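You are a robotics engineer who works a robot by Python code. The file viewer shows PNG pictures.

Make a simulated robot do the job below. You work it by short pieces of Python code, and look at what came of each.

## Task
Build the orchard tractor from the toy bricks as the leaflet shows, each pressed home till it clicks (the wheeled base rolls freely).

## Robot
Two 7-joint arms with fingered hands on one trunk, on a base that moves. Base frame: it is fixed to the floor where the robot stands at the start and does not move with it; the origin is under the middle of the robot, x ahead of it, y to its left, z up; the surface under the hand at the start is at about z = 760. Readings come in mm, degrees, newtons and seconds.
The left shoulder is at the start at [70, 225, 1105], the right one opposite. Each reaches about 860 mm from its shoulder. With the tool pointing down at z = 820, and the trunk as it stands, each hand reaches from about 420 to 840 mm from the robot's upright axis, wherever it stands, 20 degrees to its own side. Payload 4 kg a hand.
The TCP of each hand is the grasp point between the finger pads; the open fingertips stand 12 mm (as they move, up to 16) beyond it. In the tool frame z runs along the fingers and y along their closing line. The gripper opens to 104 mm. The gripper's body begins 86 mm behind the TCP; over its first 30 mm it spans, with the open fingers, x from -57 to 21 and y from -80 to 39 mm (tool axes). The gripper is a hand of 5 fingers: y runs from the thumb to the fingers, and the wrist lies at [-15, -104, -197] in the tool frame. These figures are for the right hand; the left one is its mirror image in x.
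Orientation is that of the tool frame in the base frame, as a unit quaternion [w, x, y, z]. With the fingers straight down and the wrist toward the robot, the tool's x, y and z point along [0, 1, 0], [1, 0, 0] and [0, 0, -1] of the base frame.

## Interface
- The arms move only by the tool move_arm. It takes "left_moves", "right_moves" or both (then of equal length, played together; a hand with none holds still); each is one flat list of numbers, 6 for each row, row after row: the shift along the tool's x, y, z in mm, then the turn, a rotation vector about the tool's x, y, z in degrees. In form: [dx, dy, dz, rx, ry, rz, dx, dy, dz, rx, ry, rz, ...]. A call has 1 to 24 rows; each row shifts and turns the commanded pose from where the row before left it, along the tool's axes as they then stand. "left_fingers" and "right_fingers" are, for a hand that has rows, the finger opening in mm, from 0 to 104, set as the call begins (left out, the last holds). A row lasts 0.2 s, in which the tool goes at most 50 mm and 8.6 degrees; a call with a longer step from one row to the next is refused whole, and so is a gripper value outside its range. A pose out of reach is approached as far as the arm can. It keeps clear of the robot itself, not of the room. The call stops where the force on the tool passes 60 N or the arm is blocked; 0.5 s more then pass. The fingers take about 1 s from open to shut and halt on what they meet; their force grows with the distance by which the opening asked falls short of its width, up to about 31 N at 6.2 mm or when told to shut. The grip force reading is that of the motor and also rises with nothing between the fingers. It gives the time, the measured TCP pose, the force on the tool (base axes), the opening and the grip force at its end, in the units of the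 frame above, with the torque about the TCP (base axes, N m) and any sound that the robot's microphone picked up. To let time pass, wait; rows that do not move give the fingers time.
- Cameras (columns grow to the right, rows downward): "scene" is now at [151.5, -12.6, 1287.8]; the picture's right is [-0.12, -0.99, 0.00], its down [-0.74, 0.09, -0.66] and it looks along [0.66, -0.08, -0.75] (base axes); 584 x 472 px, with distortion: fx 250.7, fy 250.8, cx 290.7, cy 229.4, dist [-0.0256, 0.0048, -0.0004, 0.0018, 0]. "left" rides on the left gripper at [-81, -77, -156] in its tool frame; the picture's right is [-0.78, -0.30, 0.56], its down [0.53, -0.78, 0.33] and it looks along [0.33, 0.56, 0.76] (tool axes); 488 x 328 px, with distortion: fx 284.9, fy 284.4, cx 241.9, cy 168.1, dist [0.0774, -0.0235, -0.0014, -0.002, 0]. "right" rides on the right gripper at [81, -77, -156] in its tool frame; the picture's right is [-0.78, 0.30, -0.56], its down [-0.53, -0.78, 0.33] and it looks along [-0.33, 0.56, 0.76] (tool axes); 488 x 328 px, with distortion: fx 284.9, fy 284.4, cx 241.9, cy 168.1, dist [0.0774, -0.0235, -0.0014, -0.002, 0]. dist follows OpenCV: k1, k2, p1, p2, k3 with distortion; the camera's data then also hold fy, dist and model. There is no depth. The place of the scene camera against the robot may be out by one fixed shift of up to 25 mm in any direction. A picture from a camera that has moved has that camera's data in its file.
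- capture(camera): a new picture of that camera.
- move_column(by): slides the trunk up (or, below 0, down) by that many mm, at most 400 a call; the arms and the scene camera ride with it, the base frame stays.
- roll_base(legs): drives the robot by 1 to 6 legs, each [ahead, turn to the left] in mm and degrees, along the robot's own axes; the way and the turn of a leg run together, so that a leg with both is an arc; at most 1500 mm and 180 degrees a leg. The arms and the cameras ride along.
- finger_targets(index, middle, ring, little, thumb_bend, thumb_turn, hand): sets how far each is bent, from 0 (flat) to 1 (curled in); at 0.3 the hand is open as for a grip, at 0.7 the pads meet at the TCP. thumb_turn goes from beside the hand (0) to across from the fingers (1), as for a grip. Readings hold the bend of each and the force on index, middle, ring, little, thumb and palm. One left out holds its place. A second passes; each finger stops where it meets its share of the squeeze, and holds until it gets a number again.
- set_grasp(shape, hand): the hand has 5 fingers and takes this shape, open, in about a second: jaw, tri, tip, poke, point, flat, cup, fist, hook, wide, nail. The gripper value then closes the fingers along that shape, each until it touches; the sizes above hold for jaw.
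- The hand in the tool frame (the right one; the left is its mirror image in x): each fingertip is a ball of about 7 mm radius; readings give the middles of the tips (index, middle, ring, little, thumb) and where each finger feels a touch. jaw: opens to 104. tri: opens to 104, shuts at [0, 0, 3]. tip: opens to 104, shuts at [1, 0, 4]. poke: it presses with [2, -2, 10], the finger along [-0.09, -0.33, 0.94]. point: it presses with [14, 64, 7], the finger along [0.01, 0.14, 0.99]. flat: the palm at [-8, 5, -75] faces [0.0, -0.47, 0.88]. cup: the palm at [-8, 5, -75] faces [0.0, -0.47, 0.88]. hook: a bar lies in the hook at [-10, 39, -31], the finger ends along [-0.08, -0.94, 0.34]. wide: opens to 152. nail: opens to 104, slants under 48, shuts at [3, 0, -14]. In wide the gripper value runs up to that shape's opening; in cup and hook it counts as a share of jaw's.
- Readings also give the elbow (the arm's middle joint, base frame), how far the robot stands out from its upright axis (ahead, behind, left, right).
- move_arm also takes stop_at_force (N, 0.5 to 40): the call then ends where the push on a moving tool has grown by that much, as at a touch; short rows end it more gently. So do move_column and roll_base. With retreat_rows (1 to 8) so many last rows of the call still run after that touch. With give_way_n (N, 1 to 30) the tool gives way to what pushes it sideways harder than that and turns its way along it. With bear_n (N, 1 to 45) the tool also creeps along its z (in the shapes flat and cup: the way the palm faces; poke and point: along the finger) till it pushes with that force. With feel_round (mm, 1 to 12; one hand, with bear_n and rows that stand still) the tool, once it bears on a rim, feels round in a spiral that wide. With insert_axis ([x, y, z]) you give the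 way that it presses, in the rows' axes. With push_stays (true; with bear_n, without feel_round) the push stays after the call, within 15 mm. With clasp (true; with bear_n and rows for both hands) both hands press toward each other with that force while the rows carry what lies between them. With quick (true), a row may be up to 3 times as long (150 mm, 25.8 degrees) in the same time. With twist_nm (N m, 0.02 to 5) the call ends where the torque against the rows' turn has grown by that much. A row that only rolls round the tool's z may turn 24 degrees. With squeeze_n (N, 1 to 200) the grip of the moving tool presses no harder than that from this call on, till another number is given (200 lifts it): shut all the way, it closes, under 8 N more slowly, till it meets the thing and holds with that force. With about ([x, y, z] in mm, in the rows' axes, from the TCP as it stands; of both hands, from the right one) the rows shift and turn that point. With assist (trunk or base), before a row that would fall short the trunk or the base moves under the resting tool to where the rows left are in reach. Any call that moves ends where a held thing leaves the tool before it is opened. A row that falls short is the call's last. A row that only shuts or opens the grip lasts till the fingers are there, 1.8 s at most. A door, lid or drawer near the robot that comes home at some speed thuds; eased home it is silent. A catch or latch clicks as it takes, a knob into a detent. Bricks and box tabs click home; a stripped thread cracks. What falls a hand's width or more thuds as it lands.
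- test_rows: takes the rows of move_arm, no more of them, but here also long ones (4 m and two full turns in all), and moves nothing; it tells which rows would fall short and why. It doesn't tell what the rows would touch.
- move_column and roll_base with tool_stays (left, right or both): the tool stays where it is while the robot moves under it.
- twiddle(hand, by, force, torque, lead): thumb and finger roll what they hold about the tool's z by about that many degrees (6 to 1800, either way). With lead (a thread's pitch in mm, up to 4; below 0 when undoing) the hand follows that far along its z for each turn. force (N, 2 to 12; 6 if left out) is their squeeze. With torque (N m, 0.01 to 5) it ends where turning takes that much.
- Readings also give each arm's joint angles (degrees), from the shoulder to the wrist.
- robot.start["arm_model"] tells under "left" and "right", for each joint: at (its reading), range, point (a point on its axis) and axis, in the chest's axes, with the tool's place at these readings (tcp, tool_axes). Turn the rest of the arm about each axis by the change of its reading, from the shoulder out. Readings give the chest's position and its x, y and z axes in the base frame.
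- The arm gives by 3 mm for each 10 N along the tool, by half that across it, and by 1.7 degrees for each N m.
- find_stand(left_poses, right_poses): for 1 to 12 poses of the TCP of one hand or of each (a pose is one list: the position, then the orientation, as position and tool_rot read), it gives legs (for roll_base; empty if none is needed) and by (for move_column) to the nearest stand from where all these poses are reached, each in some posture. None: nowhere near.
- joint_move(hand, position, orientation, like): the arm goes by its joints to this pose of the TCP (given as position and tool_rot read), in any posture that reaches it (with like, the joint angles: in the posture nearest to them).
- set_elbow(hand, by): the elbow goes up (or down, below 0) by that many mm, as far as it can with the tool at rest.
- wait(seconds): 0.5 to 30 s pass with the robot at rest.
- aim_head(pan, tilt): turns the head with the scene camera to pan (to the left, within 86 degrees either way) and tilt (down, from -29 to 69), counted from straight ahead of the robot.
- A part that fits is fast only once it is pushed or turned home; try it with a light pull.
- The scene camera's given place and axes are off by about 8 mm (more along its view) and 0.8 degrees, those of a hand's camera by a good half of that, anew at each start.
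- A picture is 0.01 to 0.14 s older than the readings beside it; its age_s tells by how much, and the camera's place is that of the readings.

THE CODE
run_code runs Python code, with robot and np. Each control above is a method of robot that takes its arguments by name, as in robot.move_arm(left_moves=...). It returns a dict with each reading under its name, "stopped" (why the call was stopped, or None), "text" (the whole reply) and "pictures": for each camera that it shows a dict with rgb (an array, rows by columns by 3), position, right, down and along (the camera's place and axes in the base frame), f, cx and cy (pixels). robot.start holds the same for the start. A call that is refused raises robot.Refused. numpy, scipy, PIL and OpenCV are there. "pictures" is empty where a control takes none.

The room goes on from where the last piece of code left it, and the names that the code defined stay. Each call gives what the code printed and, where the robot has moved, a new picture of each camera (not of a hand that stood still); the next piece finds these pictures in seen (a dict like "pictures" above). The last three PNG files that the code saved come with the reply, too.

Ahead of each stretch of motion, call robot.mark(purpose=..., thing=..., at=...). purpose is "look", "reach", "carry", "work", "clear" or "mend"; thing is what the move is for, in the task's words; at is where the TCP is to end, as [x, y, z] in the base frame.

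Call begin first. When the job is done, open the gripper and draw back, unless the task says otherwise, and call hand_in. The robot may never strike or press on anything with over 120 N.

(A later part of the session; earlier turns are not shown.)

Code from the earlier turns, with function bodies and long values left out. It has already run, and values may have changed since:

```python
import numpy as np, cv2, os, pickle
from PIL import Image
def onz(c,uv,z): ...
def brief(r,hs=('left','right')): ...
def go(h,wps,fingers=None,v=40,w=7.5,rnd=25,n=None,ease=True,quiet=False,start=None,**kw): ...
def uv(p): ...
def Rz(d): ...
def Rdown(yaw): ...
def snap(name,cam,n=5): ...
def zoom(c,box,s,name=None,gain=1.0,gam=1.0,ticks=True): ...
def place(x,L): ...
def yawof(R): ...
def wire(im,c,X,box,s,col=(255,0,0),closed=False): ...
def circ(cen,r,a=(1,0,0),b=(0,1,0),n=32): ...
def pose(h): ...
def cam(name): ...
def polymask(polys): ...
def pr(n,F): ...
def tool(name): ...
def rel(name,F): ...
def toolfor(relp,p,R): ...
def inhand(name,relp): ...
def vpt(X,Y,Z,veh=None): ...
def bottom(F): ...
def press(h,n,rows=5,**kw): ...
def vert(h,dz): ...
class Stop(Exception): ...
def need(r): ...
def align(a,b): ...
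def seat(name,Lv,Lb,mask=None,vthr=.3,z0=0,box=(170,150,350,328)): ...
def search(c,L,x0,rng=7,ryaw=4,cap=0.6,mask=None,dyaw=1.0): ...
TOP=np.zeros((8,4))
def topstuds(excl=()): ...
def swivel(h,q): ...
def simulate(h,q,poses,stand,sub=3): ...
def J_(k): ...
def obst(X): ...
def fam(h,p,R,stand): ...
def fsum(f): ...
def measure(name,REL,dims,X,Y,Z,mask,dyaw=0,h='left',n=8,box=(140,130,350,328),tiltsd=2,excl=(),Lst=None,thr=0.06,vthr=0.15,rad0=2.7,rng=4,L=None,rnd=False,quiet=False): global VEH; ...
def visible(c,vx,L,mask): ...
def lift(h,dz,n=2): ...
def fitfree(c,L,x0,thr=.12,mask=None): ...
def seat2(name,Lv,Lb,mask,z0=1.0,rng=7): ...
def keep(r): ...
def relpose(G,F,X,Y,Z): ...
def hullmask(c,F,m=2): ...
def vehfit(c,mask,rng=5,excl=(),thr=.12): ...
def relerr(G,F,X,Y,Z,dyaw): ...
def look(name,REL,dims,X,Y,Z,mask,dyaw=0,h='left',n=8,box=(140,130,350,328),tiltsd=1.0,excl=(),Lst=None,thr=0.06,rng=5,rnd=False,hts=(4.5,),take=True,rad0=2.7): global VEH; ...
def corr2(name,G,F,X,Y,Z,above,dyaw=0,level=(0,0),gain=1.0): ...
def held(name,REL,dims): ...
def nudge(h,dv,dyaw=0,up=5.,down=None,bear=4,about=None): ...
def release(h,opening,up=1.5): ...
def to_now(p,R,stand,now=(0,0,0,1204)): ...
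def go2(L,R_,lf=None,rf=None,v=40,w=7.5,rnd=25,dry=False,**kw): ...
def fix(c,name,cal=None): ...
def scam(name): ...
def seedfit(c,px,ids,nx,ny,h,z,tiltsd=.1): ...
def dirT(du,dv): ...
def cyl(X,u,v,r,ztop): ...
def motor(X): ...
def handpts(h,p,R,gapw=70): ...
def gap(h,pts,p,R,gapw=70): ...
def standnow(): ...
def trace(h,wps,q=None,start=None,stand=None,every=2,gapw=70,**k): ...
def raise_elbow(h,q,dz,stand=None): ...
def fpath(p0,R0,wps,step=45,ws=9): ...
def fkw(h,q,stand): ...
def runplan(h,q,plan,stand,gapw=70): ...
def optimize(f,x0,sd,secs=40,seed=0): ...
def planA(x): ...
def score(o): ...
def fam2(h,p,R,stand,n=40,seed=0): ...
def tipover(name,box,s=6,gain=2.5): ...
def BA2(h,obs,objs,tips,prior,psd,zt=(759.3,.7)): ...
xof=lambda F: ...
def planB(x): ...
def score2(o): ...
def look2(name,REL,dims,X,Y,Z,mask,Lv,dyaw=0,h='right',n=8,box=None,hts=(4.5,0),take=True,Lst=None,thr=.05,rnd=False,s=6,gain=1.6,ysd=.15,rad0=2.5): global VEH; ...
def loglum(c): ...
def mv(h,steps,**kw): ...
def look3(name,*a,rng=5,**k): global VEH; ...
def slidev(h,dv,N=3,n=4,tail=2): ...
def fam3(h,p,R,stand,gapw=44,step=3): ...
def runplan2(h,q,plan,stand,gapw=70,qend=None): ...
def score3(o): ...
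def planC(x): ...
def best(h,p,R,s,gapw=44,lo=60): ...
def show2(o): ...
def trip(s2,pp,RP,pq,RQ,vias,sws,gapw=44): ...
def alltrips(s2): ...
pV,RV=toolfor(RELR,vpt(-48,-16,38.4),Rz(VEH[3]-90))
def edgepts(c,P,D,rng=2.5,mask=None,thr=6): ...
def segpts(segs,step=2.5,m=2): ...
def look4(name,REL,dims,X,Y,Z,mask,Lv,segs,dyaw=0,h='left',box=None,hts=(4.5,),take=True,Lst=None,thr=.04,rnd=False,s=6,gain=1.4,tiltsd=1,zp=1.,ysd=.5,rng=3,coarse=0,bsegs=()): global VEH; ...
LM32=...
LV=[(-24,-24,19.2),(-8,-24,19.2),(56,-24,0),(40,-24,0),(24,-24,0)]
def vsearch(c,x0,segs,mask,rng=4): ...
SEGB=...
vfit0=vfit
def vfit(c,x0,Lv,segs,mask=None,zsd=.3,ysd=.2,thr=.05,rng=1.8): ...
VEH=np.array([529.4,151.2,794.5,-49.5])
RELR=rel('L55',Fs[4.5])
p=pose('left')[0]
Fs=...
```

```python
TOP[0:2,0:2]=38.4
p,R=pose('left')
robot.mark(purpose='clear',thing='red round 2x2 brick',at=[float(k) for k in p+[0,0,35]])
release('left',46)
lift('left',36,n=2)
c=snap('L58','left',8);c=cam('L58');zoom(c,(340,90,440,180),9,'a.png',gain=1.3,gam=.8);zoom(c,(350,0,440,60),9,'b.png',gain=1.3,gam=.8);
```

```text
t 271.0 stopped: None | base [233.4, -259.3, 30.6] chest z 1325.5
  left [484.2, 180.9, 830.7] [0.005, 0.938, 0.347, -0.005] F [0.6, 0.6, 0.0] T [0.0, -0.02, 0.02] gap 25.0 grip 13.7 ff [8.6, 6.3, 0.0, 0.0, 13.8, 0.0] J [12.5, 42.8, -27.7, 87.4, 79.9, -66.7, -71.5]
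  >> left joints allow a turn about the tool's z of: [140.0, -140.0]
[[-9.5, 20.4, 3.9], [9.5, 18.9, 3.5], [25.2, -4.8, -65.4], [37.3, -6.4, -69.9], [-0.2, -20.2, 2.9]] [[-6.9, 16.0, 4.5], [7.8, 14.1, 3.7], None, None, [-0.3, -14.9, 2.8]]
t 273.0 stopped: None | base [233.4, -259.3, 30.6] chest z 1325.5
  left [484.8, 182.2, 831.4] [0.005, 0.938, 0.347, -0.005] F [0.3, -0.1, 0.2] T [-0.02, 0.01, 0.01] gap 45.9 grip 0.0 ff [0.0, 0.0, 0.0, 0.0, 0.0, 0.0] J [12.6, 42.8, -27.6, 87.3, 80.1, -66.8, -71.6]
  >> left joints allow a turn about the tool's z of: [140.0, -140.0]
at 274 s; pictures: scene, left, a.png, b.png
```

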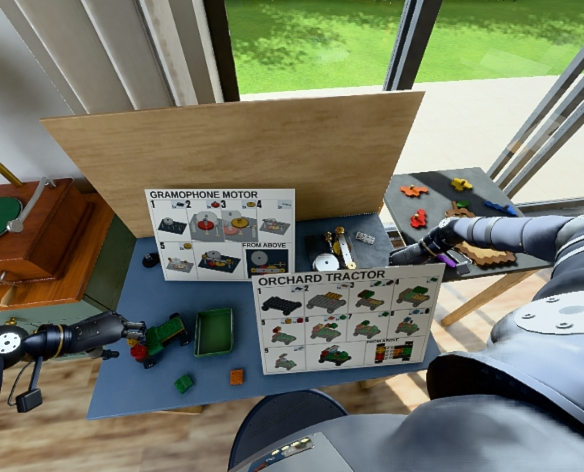

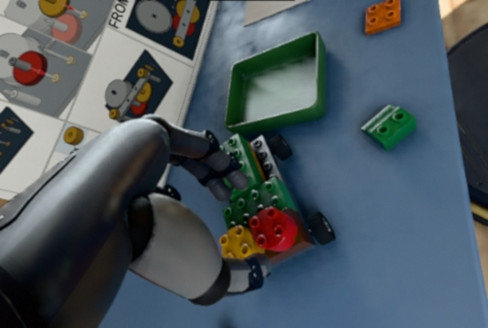

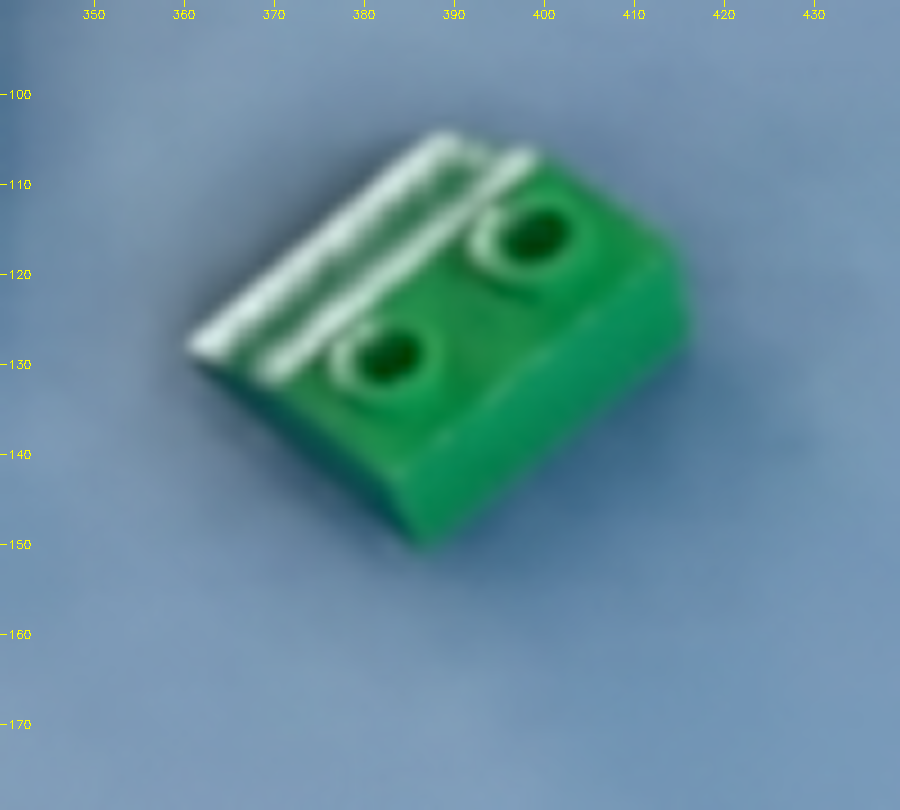

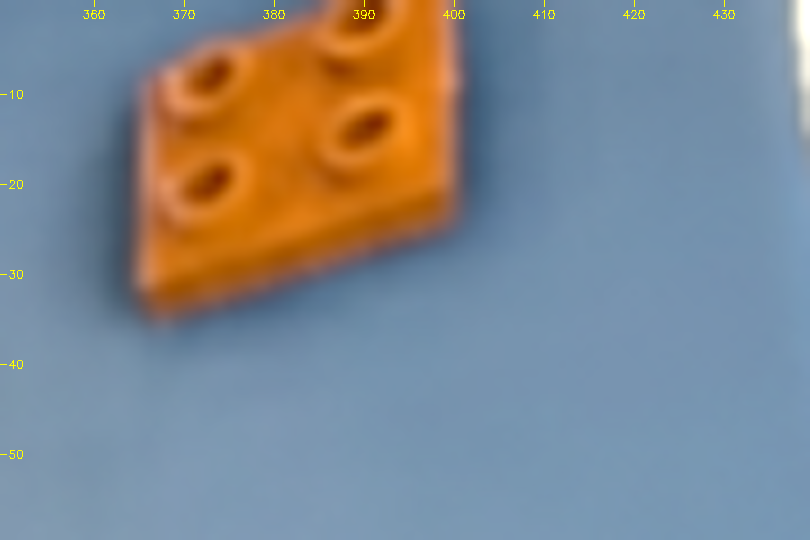

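```python
a,b=onz(c,[(382.8,129.3),(399,115.9)],782.6);print(a,b,np.linalg.norm(a-b))
lo=onz(c,[(360.5,128.5),(388.5,104)],763);print(lo)
d=(a-b)/np.linalg.norm(a-b);n=np.array([d[1],-d[0],0]);n*=np.sign(n@(lo.mean(0)-(a+b)/2));ys=np.degrees(np.arctan2(n[1],n[0]));cs=(a+b)/2+8*n;print(cs,ys,uv(cs))
print([((k-cs)@Rz(ys)).round(1) for k in list(lo)+list(onz(c,[(368.5,132),(398.5,106),(383.5,142),(414,118)],778.1))+list(onz(c,[(386.5,151),(416.5,127)],758.9))])
OR=seedfit(c,[(372.8,19.8),(373,8),(390.3,13.8)],[(0,0),(1,0),(0,1)],2,2,6.4,769.8) ;pr('or',OR)
print(onz(c,[(372.8,19.8),(373,8),(390.3,13.8)],769.8))
```

```text
[428.72  70.09 782.6 ] [418.62  57.55 782.6 ] 16.100627150050755
[[453.14  59.92 763.  ]
 [433.23  34.3  763.  ]]
[429.9  58.8 782.6] -38.8533502143067 [228.24  49.95 782.6 ]
[array([ 17.4,  15.4, -19.6]), array([ 18. , -17. , -19.6]), array([ 1.1, 16.2, -4.5]), array([  1.7, -15.6,  -4.5]), array([-15.4,  14.8,  -4.5]), array([-15.9, -14.6,  -4.5]), array([-15.2,  15.4, -23.7]), array([-15.2, -15.7, -23.7])]
or p [461.89 -65.11 769.8 ] yaw 11.20 tilt [0. 0.] studs 0 edge 0 rms 0.00 sd [100.  100.    1.5   0.1   0.1 100. ]
[[464.15 -62.18 769.8 ]
 [466.99 -77.7  769.8 ]
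 [448.25 -64.87 769.8 ]]
at 274 s; pictures: none, as the robot has not moved
```

```python
xs=np.r_[cs,ys];Rs=Rdown(ys+90);ps_=np.r_[(cs-3.5*n)[:2],774.5]
robot.mark(purpose='reach',thing='green slope brick',at=[float(k) for k in ps_])
wps=[(ps_+[10,25,85],Rs),(ps_+[0,0,42],Rs)];trace('left',wps,every=0,gapw=46)
r=need(go('left',wps,v=30,w=8,rnd=15))
c=snap('L59','left',8);c=cam('L59')
LS=[(-8,-8,0),(-8,8,0)]
SEGS=[((0,-15.9,-4.5),(0,15.9,-4.5)),((-15.9,-15.9,-4.5),(0,-15.9,-4.5)),((-15.9,15.9,-4.5),(0,15.9,-4.5)),((-15.9,-15.9,-4.5),(-15.9,15.9,-4.5)),((15.9,-15.9,-23.7),(15.9,15.9,-23.7)),((-15.9,-15.9,-23.7),(15.9,-15.9,-23.7))]
LM46=polymask([[(272,252),(245,250),(220,256),(205,215),(180,195),(160,190),(165,118),(120,118),(0,205),(0,328),(200,306),(270,290)],[(252,182),(240,152),(216,128),(160,113),(160,165),(190,170),(215,202),(232,200)]])
S1=vfit(c,xs,LS,SEGS,LM46,zsd=1,ysd=3)
def showseg(c,S,box,s=7,name='a.png',gain=1.4):
    im=zoom(c,box,s,gain=gain,gam=.7)
    for l in S['L']:wire(im,c,S['p']+circ(l,4.8)@S['R'].T,box,s,(0,255,255))
    for a,b in S['segs']:wire(im,c,S['p']+np.array([a,b])@S['R'].T,box,s,(255,0,0))
    for u in list(S['Us'])+list(S['Qe']):cv2.circle(im,tuple(np.round((u-box[:2]+.5)*s).astype(int).tolist()),2,(255,255,0),-1)
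    Image.fromarray(im).save(name)
showseg(c,S1,(210,170,330,290))
```

```text
min gaps (arm, hand, motor) [198 116 390] max err 0.3
t 277.6 stopped: None | base [233.4, -259.3, 30.6] chest z 1325.4
  left [427.3, 60.5, 816.3] [0.002, 0.331, 0.943, -0.002] F [0.3, 0.7, 0.1] T [-0.01, -0.03, 0.0] gap 46.0 grip 0.1 ff [0.0, 0.0, 0.0, 0.0, 0.1, 0.0] J [-26.8, 11.9, -21.8, 120.3, -27.5, -65.9, 51.3]
  >> left joints allow a turn about the tool's z of: [310.0, -30.0]
search [[20.8, 0.0, 0.5], [20.6, 0.0, 1.0], [20.5, -0.5, 1.0], [20.5, -0.5, 0.0]]
veh [429.46  63.31 775.54 -38.99] moved [-3.17  2.73 -7.06] studs 2 rms 0.34 edge 51 rms 0.45 sd [0.18 0.73 1.34 0.64]
at 278 s; pictures: scene, left, a.png
```

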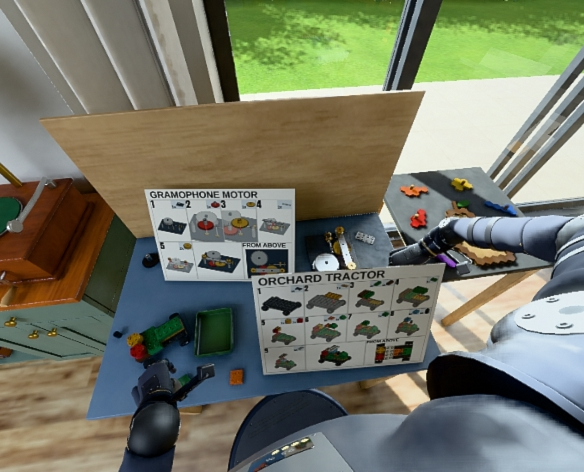

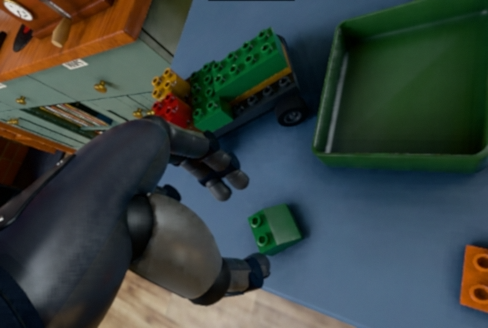

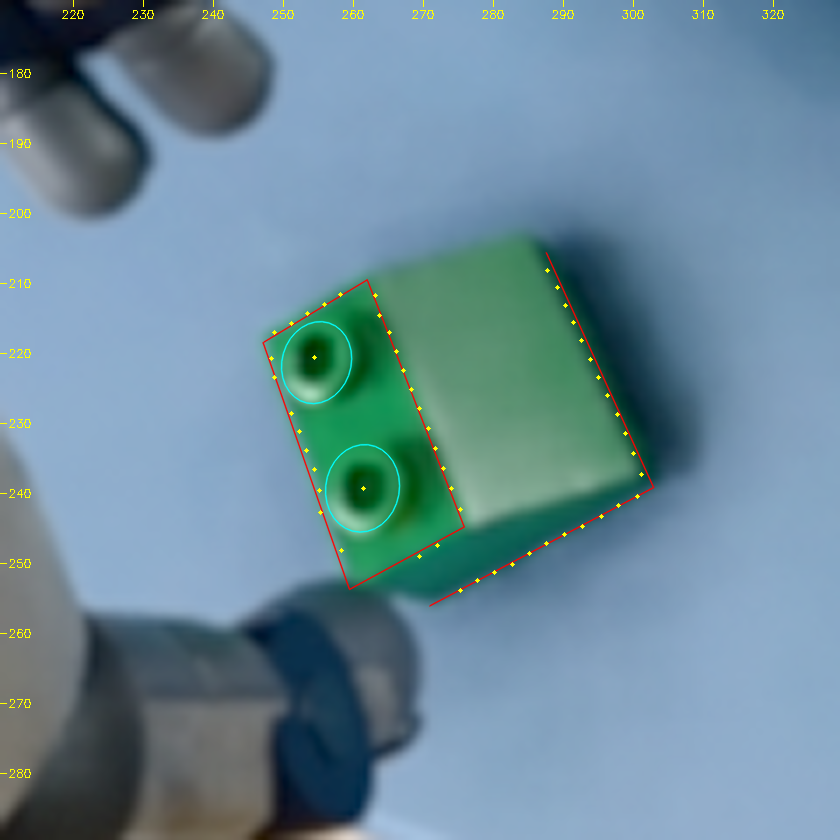

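```python
SEGS=SEGS[:4]+SEGS[5:]
S1=vfit(c,xs,LS,SEGS,LM46,zsd=.3,ysd=3);showseg(c,S1,(210,170,330,290))
for hl in(2,3.2,4.5):print(hl,[((k-S1['p'])@S1['R']).round(1) for k in onz(c,[(284.5,203),(300.5,236.5)],S1['p'][2]-23.7+hl)])
c=cam('L59');zoom(c,(440,230,488,325),8,'b.png');
```

```text
search [[20.9, 0.0, 0.5], [20.8, 0.5, 0.5], [20.7, 0.0, 1.0], [20.6, 0.5, 1.0]]
veh [430.46  59.35 782.4  -38.14] moved [ 0.1   0.27 -0.2 ] studs 2 rms 0.10 edge 40 rms 0.48 sd [0.13 0.25 0.38 0.62]
2 [array([ 14.1,  17.5, -21.7]), array([ 14.3, -13.8, -21.7])]
3.2 [array([ 14.5,  16.9, -20.5]), array([ 14.7, -14.1, -20.5])]
4.5 [array([ 14.9,  16.3, -19.2]), array([ 15.1, -14.6, -19.2])]
at 278 s; pictures: a.png, b.png
```

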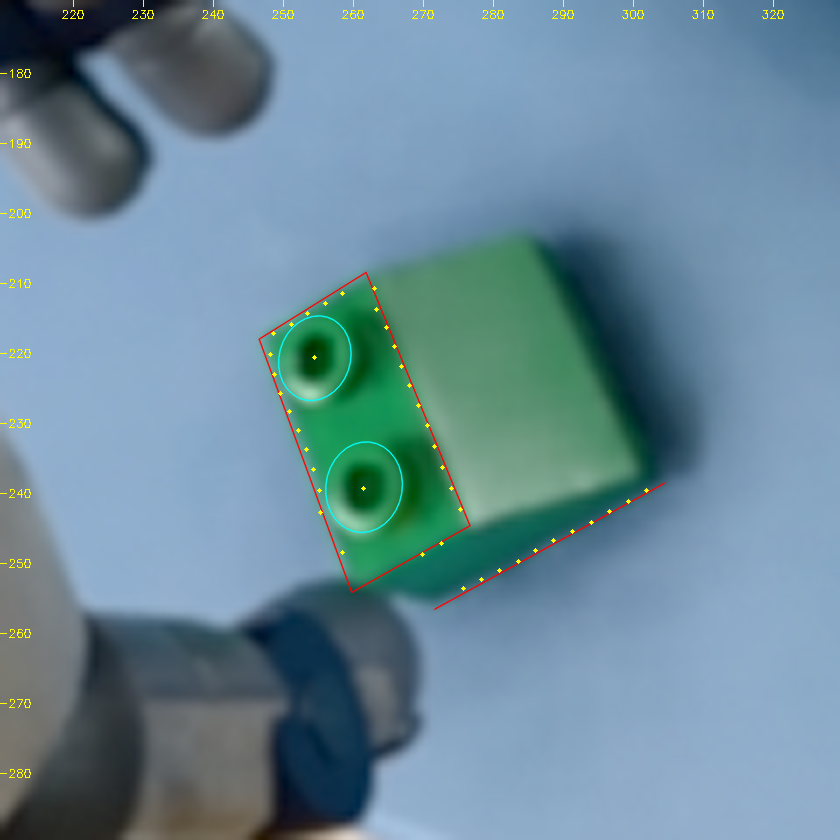

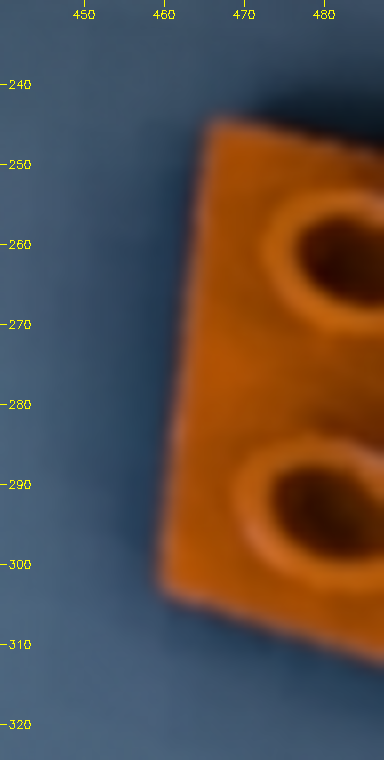

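```python
ys=-38.4;Rs=Rdown(ys+90);ps_=np.r_[(S1['p']+Rz(ys)@[-3.5,0,0])[:2],775.2]
r=need(go('left',[(ps_+[0,0,20],Rs),(ps_,Rs)],v=14,rnd=8));print(Rz(-ys)@(pose('left')[0]-ps_))
c=snap('L60','left',8);c=cam('L60');S2=vfit(c,np.r_[S1['p'],ys],LS,SEGS,LM46,zsd=.5,ysd=1);showseg(c,S2,(190,160,310,280))
p,R=tool('L60');print([((p+R@t-S2['p'])@S2['R']).round(1) for t in np.array(r['left_fingertips'])[[0,1,4]]])
```

```text
t 278.8 stopped: None | base [233.4, -259.3, 30.6] chest z 1325.6
  left [425.7, 61.2, 774.1] [-0.001, 0.332, 0.943, 0.002] F [-0.2, 0.3, 0.3] T [-0.03, 0.0, 0.02] gap 46.0 grip 0.2 ff [0.0, 0.0, 0.1, 0.1, 0.0, 0.0] J [-25.9, 11.5, -22.0, 111.6, -30.0, -59.3, 55.3]
  >> left joints allow a turn about the tool's z of: [310.0, -30.0]
[-1.15 -0.94 -1.19]
search [[20.7, -0.5, -0.5], [20.6, 0.5, -1.0], [20.6, -1.0, -1.0], [20.6, -0.5, -1.0]]
veh [429.74  59.78 781.27 -38.27] moved [-0.33  0.4  -1.13] studs 2 rms 0.27 edge 39 rms 0.39 sd [0.19 0.71 1.   0.51]
[array([  4.3,  28.7, -11.4]), array([-12.6,  29.5, -10.9]), array([ -4.3, -31.4, -10.3])]
at 279 s; pictures: scene, left, a.png
```

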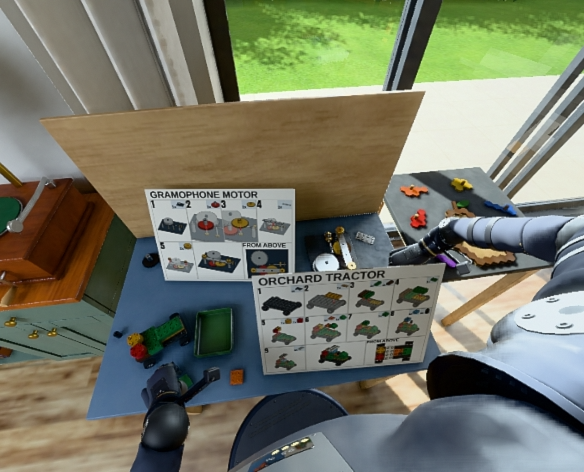

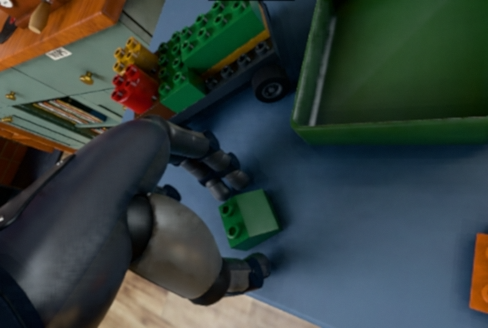

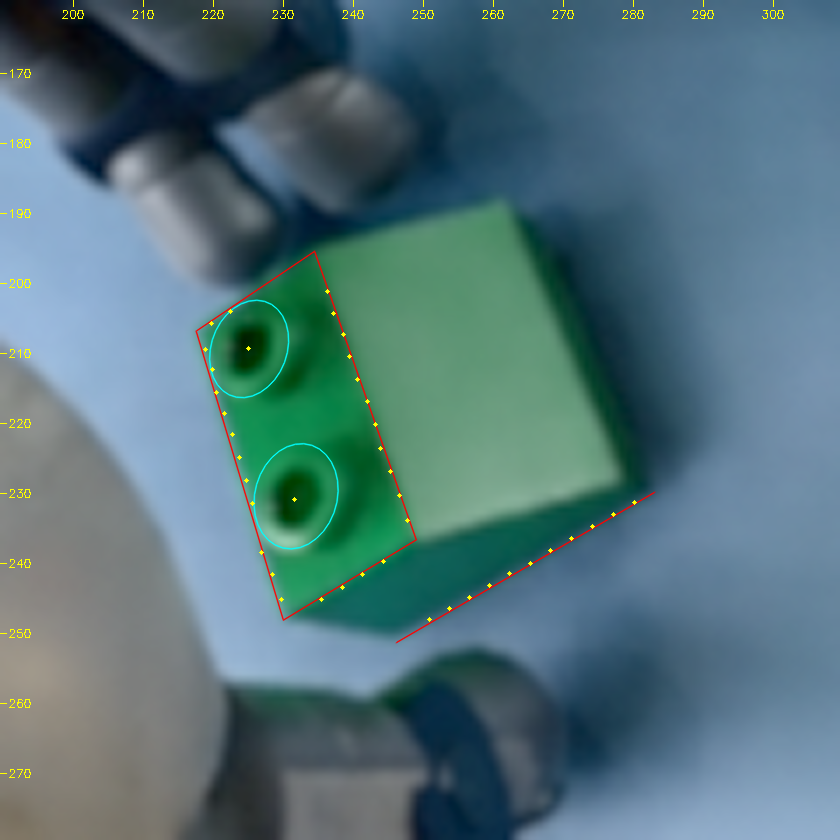

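```python
r=need(keep(robot.move_arm(left_moves=[0]*6,left_fingers=15,squeeze_n=20)));brief(r,('left',));print(r['left_fingertips'],r.get('left_touch'))
c=snap('L61','left',8);c=cam('L61')
SEGS2=[SEGS[0],SEGS[3],((-6,-15.9,-4.5),(0,-15.9,-4.5)),((0,-15.9,-4.5),(15.9,-15.9,-18.2)),((0,15.9,-4.5),(15.9,15.9,-18.2)),((15.9,-15.9,-18.2),(15.9,15.9,-18.2)),((2,-15.9,-23.7),(15.9,-15.9,-23.7))]
S3=vfit(c,np.r_[S2['p'][:2],782.2,S2['yaw']],LS,SEGS2,LM32,zsd=.3,ysd=2);showseg(c,S3,(190,160,310,280));RELS=rel('L61',S3);print(RELS)
```

```text
t 280.1 stopped: None | base [233.4, -259.3, 30.6] chest z 1325.6
  left [425.8, 60.9, 774.4] [-0.001, 0.332, 0.943, 0.002] F [0.3, 0.7, -0.6] T [0.01, 0.03, 0.05] gap 27.1 grip 19.9 ff [8.3, 8.7, 0.0, 0.0, 17.1, 0.0] J [-25.9, 11.5, -22.0, 111.7, -30.0, -59.3, 55.3]
  >> left joints allow a turn about the tool's z of: [310.0, -30.0]
[[-8.0, 20.8, 3.3], [9.0, 19.2, 3.7], [25.5, -6.6, -59.9], [36.9, -7.3, -65.4], [-0.3, -22.3, 2.5]] [[-8.2, 15.5, 2.6], [9.1, 15.4, 4.5], None, None, [-0.3, -17.3, 3.2]]
search [[18.4, 1.0, -1.0], [18.3, 0.5, -1.0], [18.3, -0.5, -0.5], [18.3, 0.0, -1.0]]
veh [429.01  59.06 782.11 -37.8 ] moved [-1.12 -0.01 -0.09] studs 2 rms 0.12 edge 37 rms 0.39 sd [0.1  0.24 0.3  0.47]
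(array([-3.41, -0.04, -7.88]), array([[-1.  ,  0.02,  0.  ],
       [ 0.02,  1.  ,  0.  ],
       [-0.  ,  0.  , -1.  ]]))
at 280 s; pictures: scene, left, a.png
```

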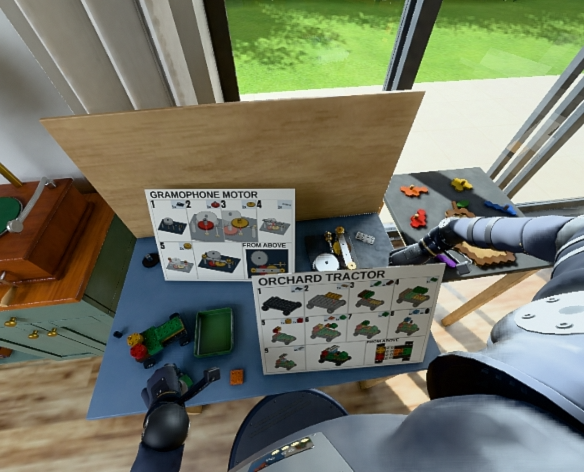

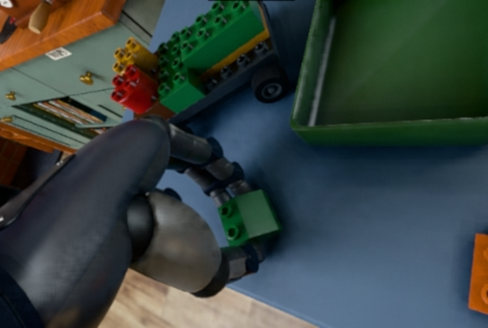

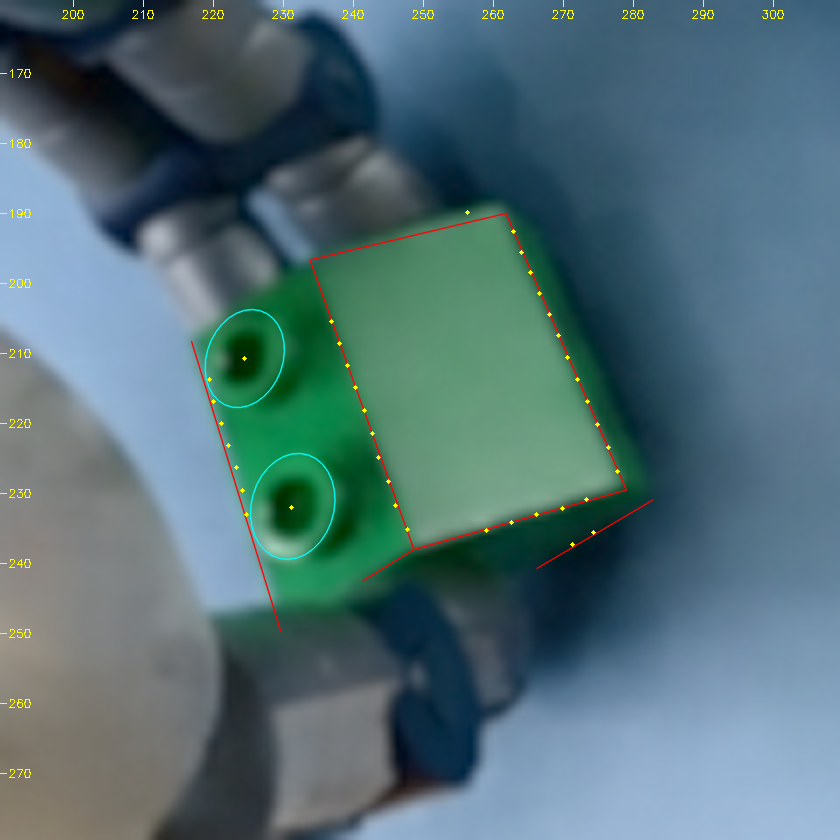

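```python
pV,RV=toolfor(RELS,vpt(48,0,44.8),Rz(VEH[3]));p,R=pose('left');print(pV,yawof(RV))
robot.mark(purpose='carry',thing='green slope brick',at=[float(k) for k in pV])
wps=[(p+[5,5,80],R),(pV+[-25,-10,45],RV),(pV+[0,0,26],RV)];trace('left',wps,every=0,gapw=32)
r=need(go('left',wps,v=30,rnd=15))
c=snap('L62','left',8);c=cam('L62')
z4=25.6-4.5;zy=6.4-4.5
SEGF=[((63.9,-15.9,z4),(63.9,15.9,z4)),((63.9,-15.9,z4),(63.9,-15.9,zy)),((63.9,-15.9,zy),(63.9,15.9,zy)),((63.9,-15.9,zy),(20,-15.9,zy)),((63.9,15.9,z4),(63.9,15.9,zy)),((63.9,-15.9,z4),(40,-15.9,z4))]
im=zoom(c,(190,150,350,310),6,gain=1.6,gam=.7)
for a,b in SEGF:wire(im,c,place(VEH,[a,b]),(190,150,350,310),6,(255,255,0))
for l in topstuds():
    if l[0]>0:wire(im,c,place(VEH,circ(l,4.8)),(190,150,350,310),6,(0,255,255))
Image.fromarray(im).save('a.png')
```

```text
[558.76 116.92 831.43] 39.09989449963449
min gaps (arm, hand, motor) [175 103 370] max err 0.3
t 282.3 stopped: None | base [233.4, -259.3, 30.6] chest z 1325.2
  left [557.2, 118.1, 855.0] [-0.005, 0.428, 0.904, -0.001] F [0.5, 0.5, -0.1] T [0.01, -0.01, -0.04] gap 27.0 grip 19.9 ff [8.4, 8.7, 0.0, 0.0, 17.1, 0.0] J [-0.7, 11.9, -21.9, 108.5, -9.6, -72.7, 34.5]
  >> left joints allow a turn about the tool's z of: [230.0, -40.0]
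at 282 s; pictures: scene, left, a.png
```

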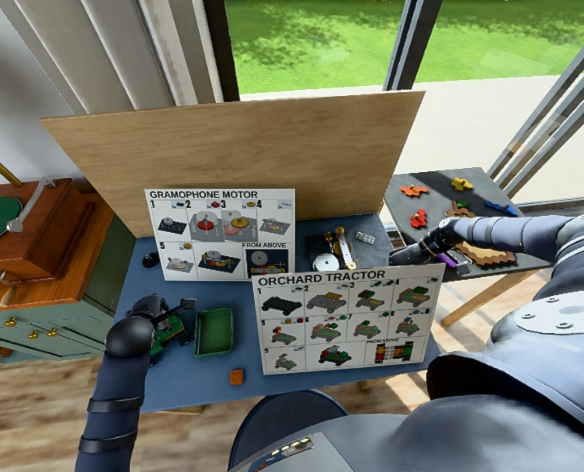

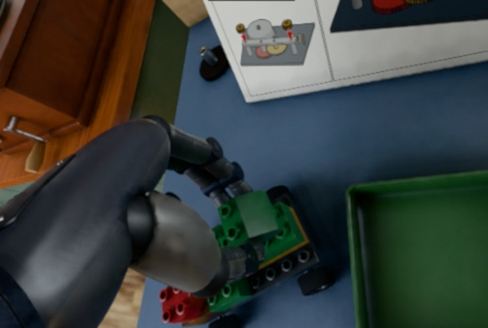

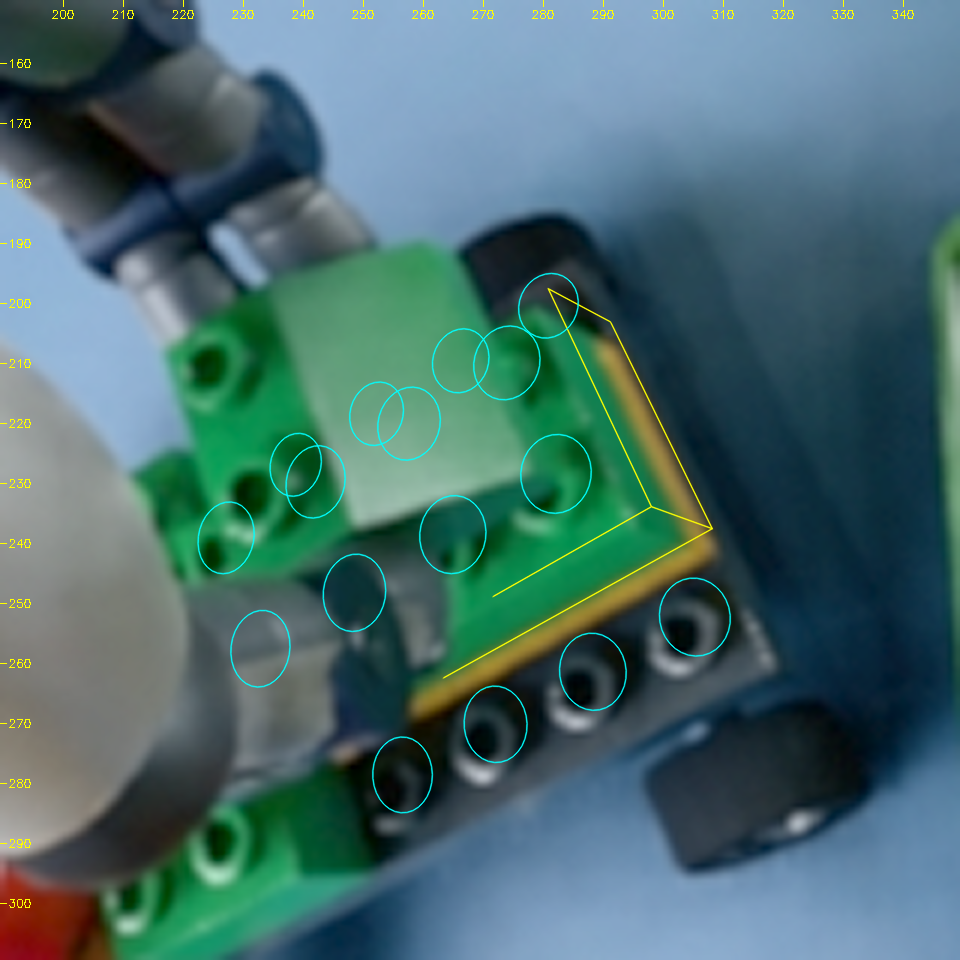

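```python
SEGF=[((63.9,-15.9,zy),(63.9,15.9,zy)),((63.9,-15.9,zy),(22,-15.9,zy)),((63.9,-15.9,-4.5),(63.9,15.9,-4.5)),((63.9,-15.9,-4.5),(22,-15.9,-4.5)),((63.9,-31.9,-4.5),(0,-31.9,-4.5))]
LVF=[(56,-24,0),(40,-24,0),(24,-24,0),(-8,-24,19.2)]
SEGS2=[SEGS[0],((-15.9,-10,-4.5),(-15.9,15.9,-4.5)),((0,-15.9,-4.5),(15.9,-15.9,-17.5)),((15.9,-15.9,-17.5),(15.9,15.9,-17.5))]
def look5(name,REL,dims,X,Y,Z,mask,Lv,segs,Lb,bsegs,dyaw=0,h='left',box=(190,150,350,310),hts=(4.5,),take=True,s=6,gain=1.6,zv=.3):
    global VEH
    if take:snap(name,h,n=8)
    c=cam(name);pi,Ri=inhand(name,REL);yi=np.degrees(np.arctan2(Ri[1,0],Ri[0,0]))
    F=vfit0(c,np.r_[pi,yi],Lb,bsegs,mask,zsd=.1,ysd=1,rng=1.8,thr=.04);F['dims']=dims;m2=hullmask(c,F,0)
    G=vfit(c,VEH,Lv,segs,lambda Q:mask(Q)|m2(Q),zsd=zv,ysd=.2,thr=.04)
    e=relerr(G,F,X,Y,Z,dyaw);print('BY HAND',e[0],'yaw %.2f'%e[1],'hand tilt',np.degrees((G['R'].T@Ri)[:2,2]));Fs={}
    for ht in hts:
        zq=G['p'][2]+Z+dims[2]+ht;d=F['p']-c['position'];Fs[ht]=dict(F,p=F['p']+d*(zq-F['p'][2])/d[2]);print('  if at %.1f:'%ht,relerr(G,Fs[ht],X,Y,Z,dyaw)[0])
    im=zoom(c,box,s,gain=gain,gam=.7)
    for S,col in((F,(255,0,0)),(G,(0,255,255))):
        for l in S['L']:wire(im,c,S['p']+circ(l,4.8)@S['R'].T,box,s,col)
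        for a,b in S['segs']:wire(im,c,S['p']+np.array([a,b])@S['R'].T,box,s,col)
        for u in list(S['Us'])+list(S['Qe']):cv2.circle(im,tuple(np.round((u-box[:2]+.5)*s).astype(int).tolist()),2,(255,255,0),-1)
    Image.fromarray(im).save('a.png');VEH=np.r_[G['x'][:2],VEH[2],G['yaw']];return F,G,Fs
VEH[:3]+=Rz(VEH[3])@[-2,-.5,0]
F,G,Fs=look5('L62',RELS,(2,2,19.2),48,0,25.6,LM32,LVF,SEGF,LS,SEGS2,take=False,hts=(),zv=1)
```

```text
veh [559.41 114.76 862.32 -49.3 ] moved [-0.12 -0.04  0.01] studs 2 rms 0.05 edge 33 rms 0.37 sd [0.11 0.14 0.1  0.46]
search [[21.3, -1.0, -0.5], [21.3, -1.5, -0.5], [21.3, 0.5, -0.5], [21.2, -3.0, -0.5]]
veh [527.24 152.76 793.59 -50.08] moved [-0.17  0.07 -0.91] studs 4 rms 0.18 edge 64 rms 0.71 sd [0.16 0.41 0.77 0.18]
BY HAND [ 1.79  0.28 23.94] yaw 0.78 hand tilt [0.18 0.61]
at 282 s; pictures: a.png
```

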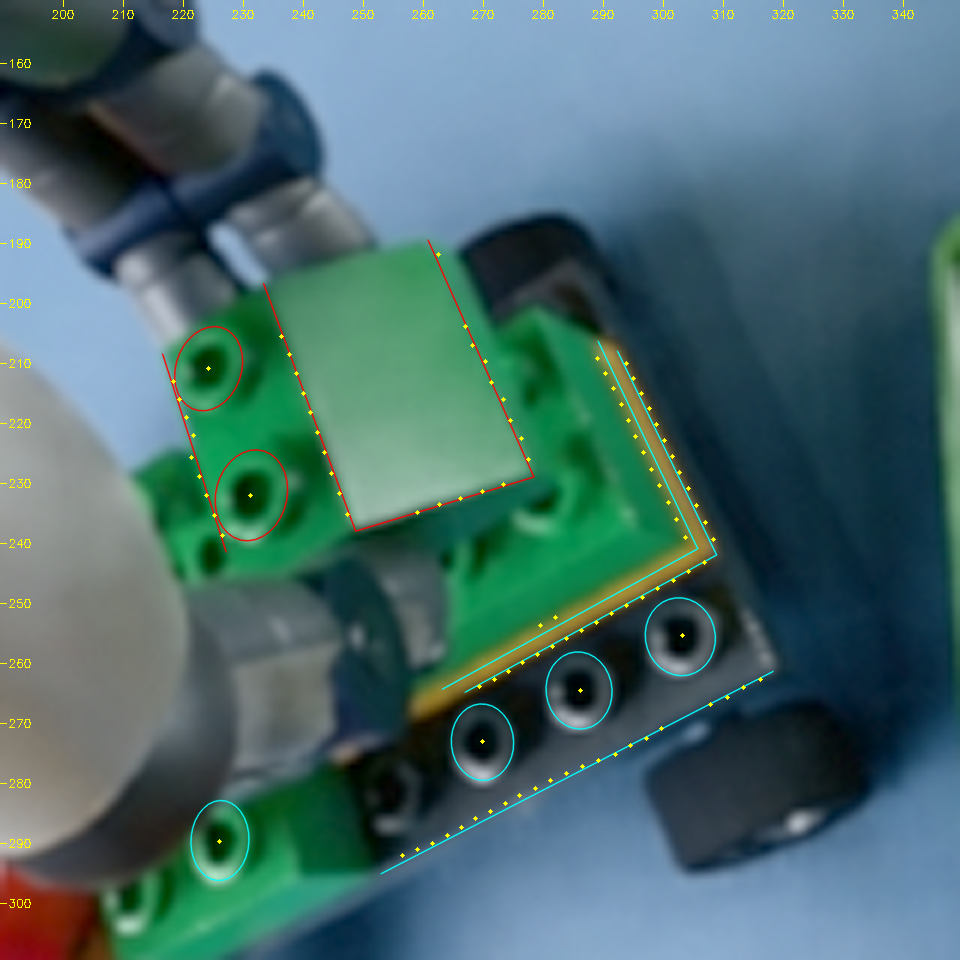

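```python
VEH[2]=794.2
s,t=corr2('L62',G,F,48,0,25.6,7.5,dyaw=0)
r=need(go('left',[t],v=8,start=s))
F,G,Fs=look5('L63',RELS,(2,2,19.2),48,0,25.6,LM32,LVF,SEGF,LS,SEGS2,hts=(5.5,7.5),zv=.5)
```

```text
t 283.6 stopped: None | base [233.4, -259.3, 30.6] chest z 1325.2
  left [558.1, 120.2, 841.4] [-0.002, 0.434, 0.901, 0.001] F [-0.1, 0.0, 0.1] T [0.01, -0.02, 0.0] gap 27.0 grip 20.5 ff [8.4, 8.7, 0.0, 0.1, 16.9, 0.1] J [-1.2, 12.4, -21.9, 106.5, -9.3, -69.4, 34.5]
  >> left joints allow a turn about the tool's z of: [230.0, -40.0]
veh [560.33 117.3  848.96 -50.02] moved [-0.1  -0.02  0.  ] studs 2 rms 0.08 edge 31 rms 0.34 sd [0.11 0.14 0.1  0.46]
search [[20.9, 2.0, 0.0], [20.8, 1.5, 0.0], [20.8, -0.5, 0.0], [20.8, 0.0, 0.0]]
veh [527.14 152.34 794.6  -50.23] moved [-1.74 -0.35  0.4 ] studs 4 rms 0.32 edge 65 rms 0.69 sd [0.17 0.3  0.56 0.19]
BY HAND [0.16 3.09 9.55] yaw 0.21 hand tilt [-0.01  0.22]
  if at 5.5: [-1.98  5.31  5.5 ]
  if at 7.5: [-0.92  4.21  7.5 ]
at 284 s; pictures: scene, left, a.png
```

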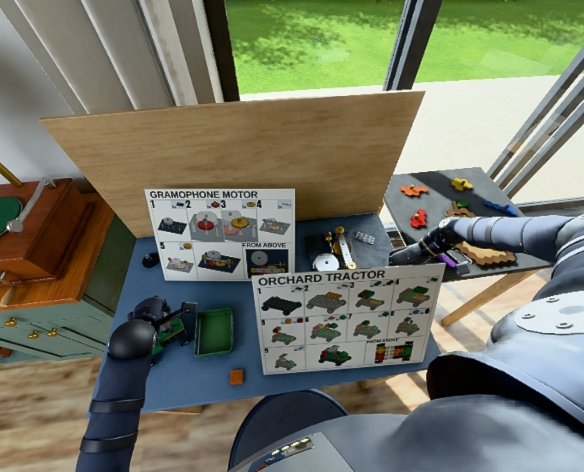

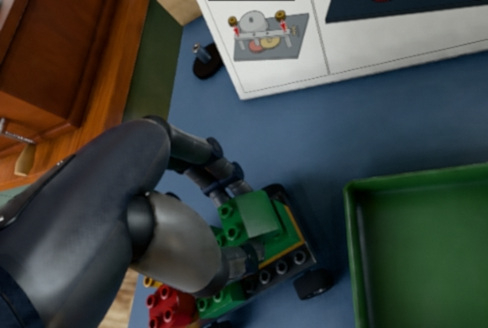

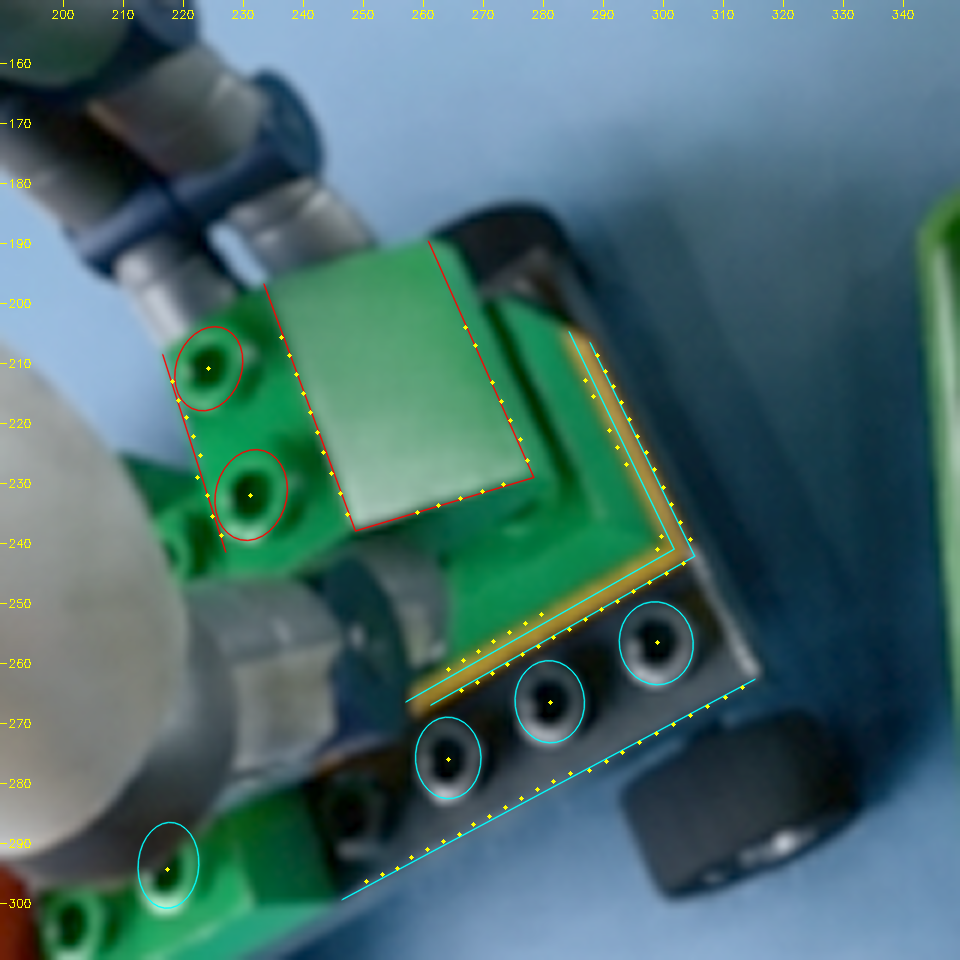

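```python
robot.mark(purpose='work',thing='green slope brick: seat and press home',at=[float(k) for k in pV])
mv('left',[(0,-1.6,-1.2),(0,-1.5,-1.2),(0,0,-1.)])
p=pose('left')[0];r=need(press('left',3,rows=4));print(pose('left')[0]-p)
LVF=LVF[:3]
F,G,Fs=look5('L64',RELS,(2,2,19.2),48,0,25.6,LM32,LVF,SEGF,LS,SEGS2,hts=(4.5,3.5),zv=.5)
```

```text
moved [-0.37 -2.43 -3.9 ] F [0.2, 0.5, -0.3] thumb [1.7, -20.6, 2.9]
t 285.6 stopped: None | base [233.4, -259.3, 30.6] chest z 1325.3
  left [556.7, 118.8, 835.0] [0.0, 0.434, 0.901, 0.002] F [-0.6, -0.7, 4.0] T [0.01, -0.05, 0.04] gap 25.2 grip 20.0 ff [8.6, 9.4, 0.0, 0.1, 18.8, 0.0] J [-1.9, 12.3, -22.0, 105.9, -9.8, -68.0, 34.9]
  >> left joints allow a turn about the tool's z of: [230.0, -40.0]
[[-7.9, 19.2, 4.6], [9.0, 19.2, 3.7], [24.9, -4.1, -66.4], [37.2, -5.1, -70.8], [1.2, -22.0, 3.3]] [[-8.2, 15.2, 4.7], [8.9, 15.2, 4.0], None, None, [1.2, -17.4, 2.5]]
[ 0.3  -0.3  -1.83]
veh [557.92 116.04 843.26 -51.76] moved [-0.7  -0.27  0.02] studs 2 rms 0.11 edge 33 rms 0.50 sd [0.12 0.15 0.1  0.51]
search [[19.9, 1.5, 2.0], [19.9, 2.0, 1.5], [19.8, 2.0, 2.0], [19.8, 1.5, 1.5]]
veh [528.7  153.31 794.29 -50.63] moved [-1.25 -0.19  0.09] studs 3 rms 0.36 edge 53 rms 0.52 sd [0.21 0.27 0.48 0.25]
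BY HAND [-0.65 -1.05  4.17] yaw -1.13 hand tilt [-0.16 -0.01]
  if at 4.5: [-0.48 -1.23  4.5 ]
  if at 3.5: [-1.01 -0.68  3.5 ]
at 286 s; pictures: scene, left, a.png
```

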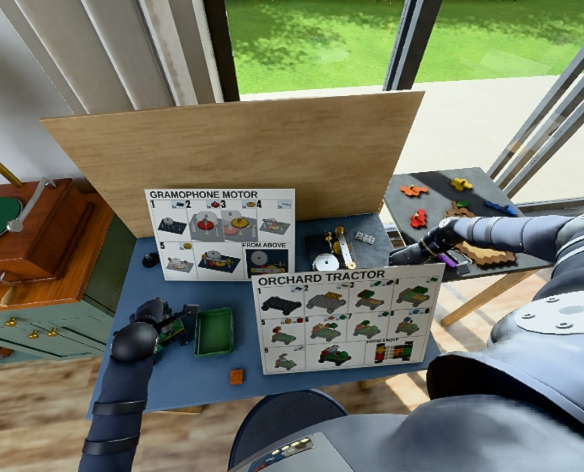

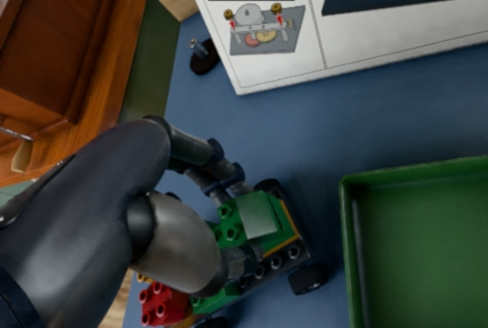

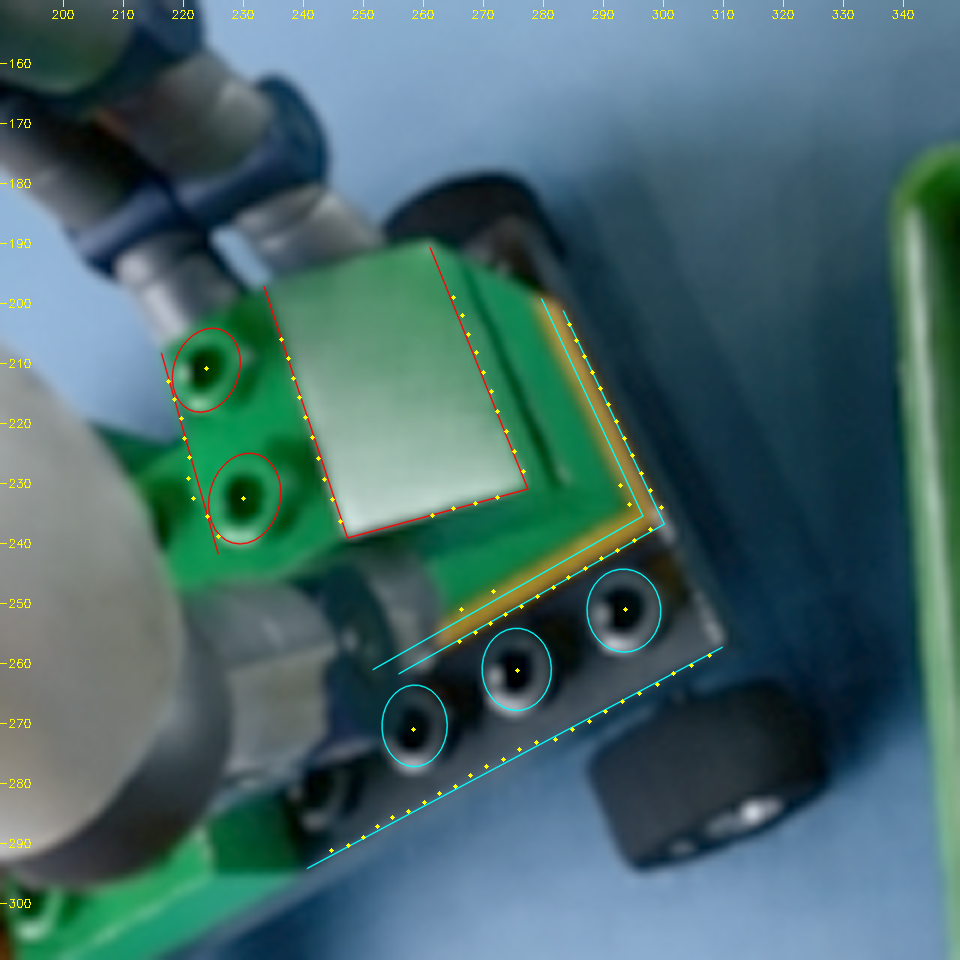

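```python
def slidev(h,dv,N=3,n=4,tail=2,dyaw=0):
    p,R=pose(h);d=R.T@Rz(VEH[3])@np.array([dv[0],dv[1],0])/n;ax=[float(k) for k in R.T@[0,0,-1]];w=R.T@[0,0,dyaw/n]
    r=need(keep(robot.move_arm(**{h+'_moves':[float(k) for k in np.r_[d,w]]*n+[0]*6*tail},bear_n=N,insert_axis=ax)))
    print('moved',Rz(VEH[3]).T@(pose(h)[0]-p),'F',r[h+'_wrist_force'],'T',r[h+'_torque'],'thumb',r[h+'_fingertips'][4]);return r
slidev('left',(0.2,1.6),dyaw=1.0)
F,G,Fs=look5('L65',RELS,(2,2,19.2),48,0,25.6,LM32,LVF,SEGF,LS,SEGS2,hts=(4.5,3.5),zv=.5)
```

```text
moved [-0.38  1.02 -1.89] F [-0.1, -0.3, 2.1] T [-0.02, -0.07, 0.05] thumb [0.0, -22.1, 2.5]
veh [558.93 116.61 841.34 -50.11] moved [-0.15 -0.2  -0.  ] studs 2 rms 0.13 edge 30 rms 0.35 sd [0.11 0.14 0.1  0.47]
search [[20.1, 2.0, -0.5], [20.0, 1.5, -0.5], [20.0, 2.5, -0.5], [19.8, 0.0, -0.5]]
veh [528.6  152.52 794.17 -50.86] moved [-1.45 -0.08 -0.03] studs 3 rms 0.28 edge 55 rms 0.55 sd [0.19 0.26 0.47 0.21]
BY HAND [-1.    0.86  2.37] yaw 0.75 hand tilt [0.01 0.22]
  if at 4.5: [ 0.16 -0.28  4.5 ]
  if at 3.5: [-0.39  0.26  3.5 ]
at 287 s; pictures: scene, a.png
```

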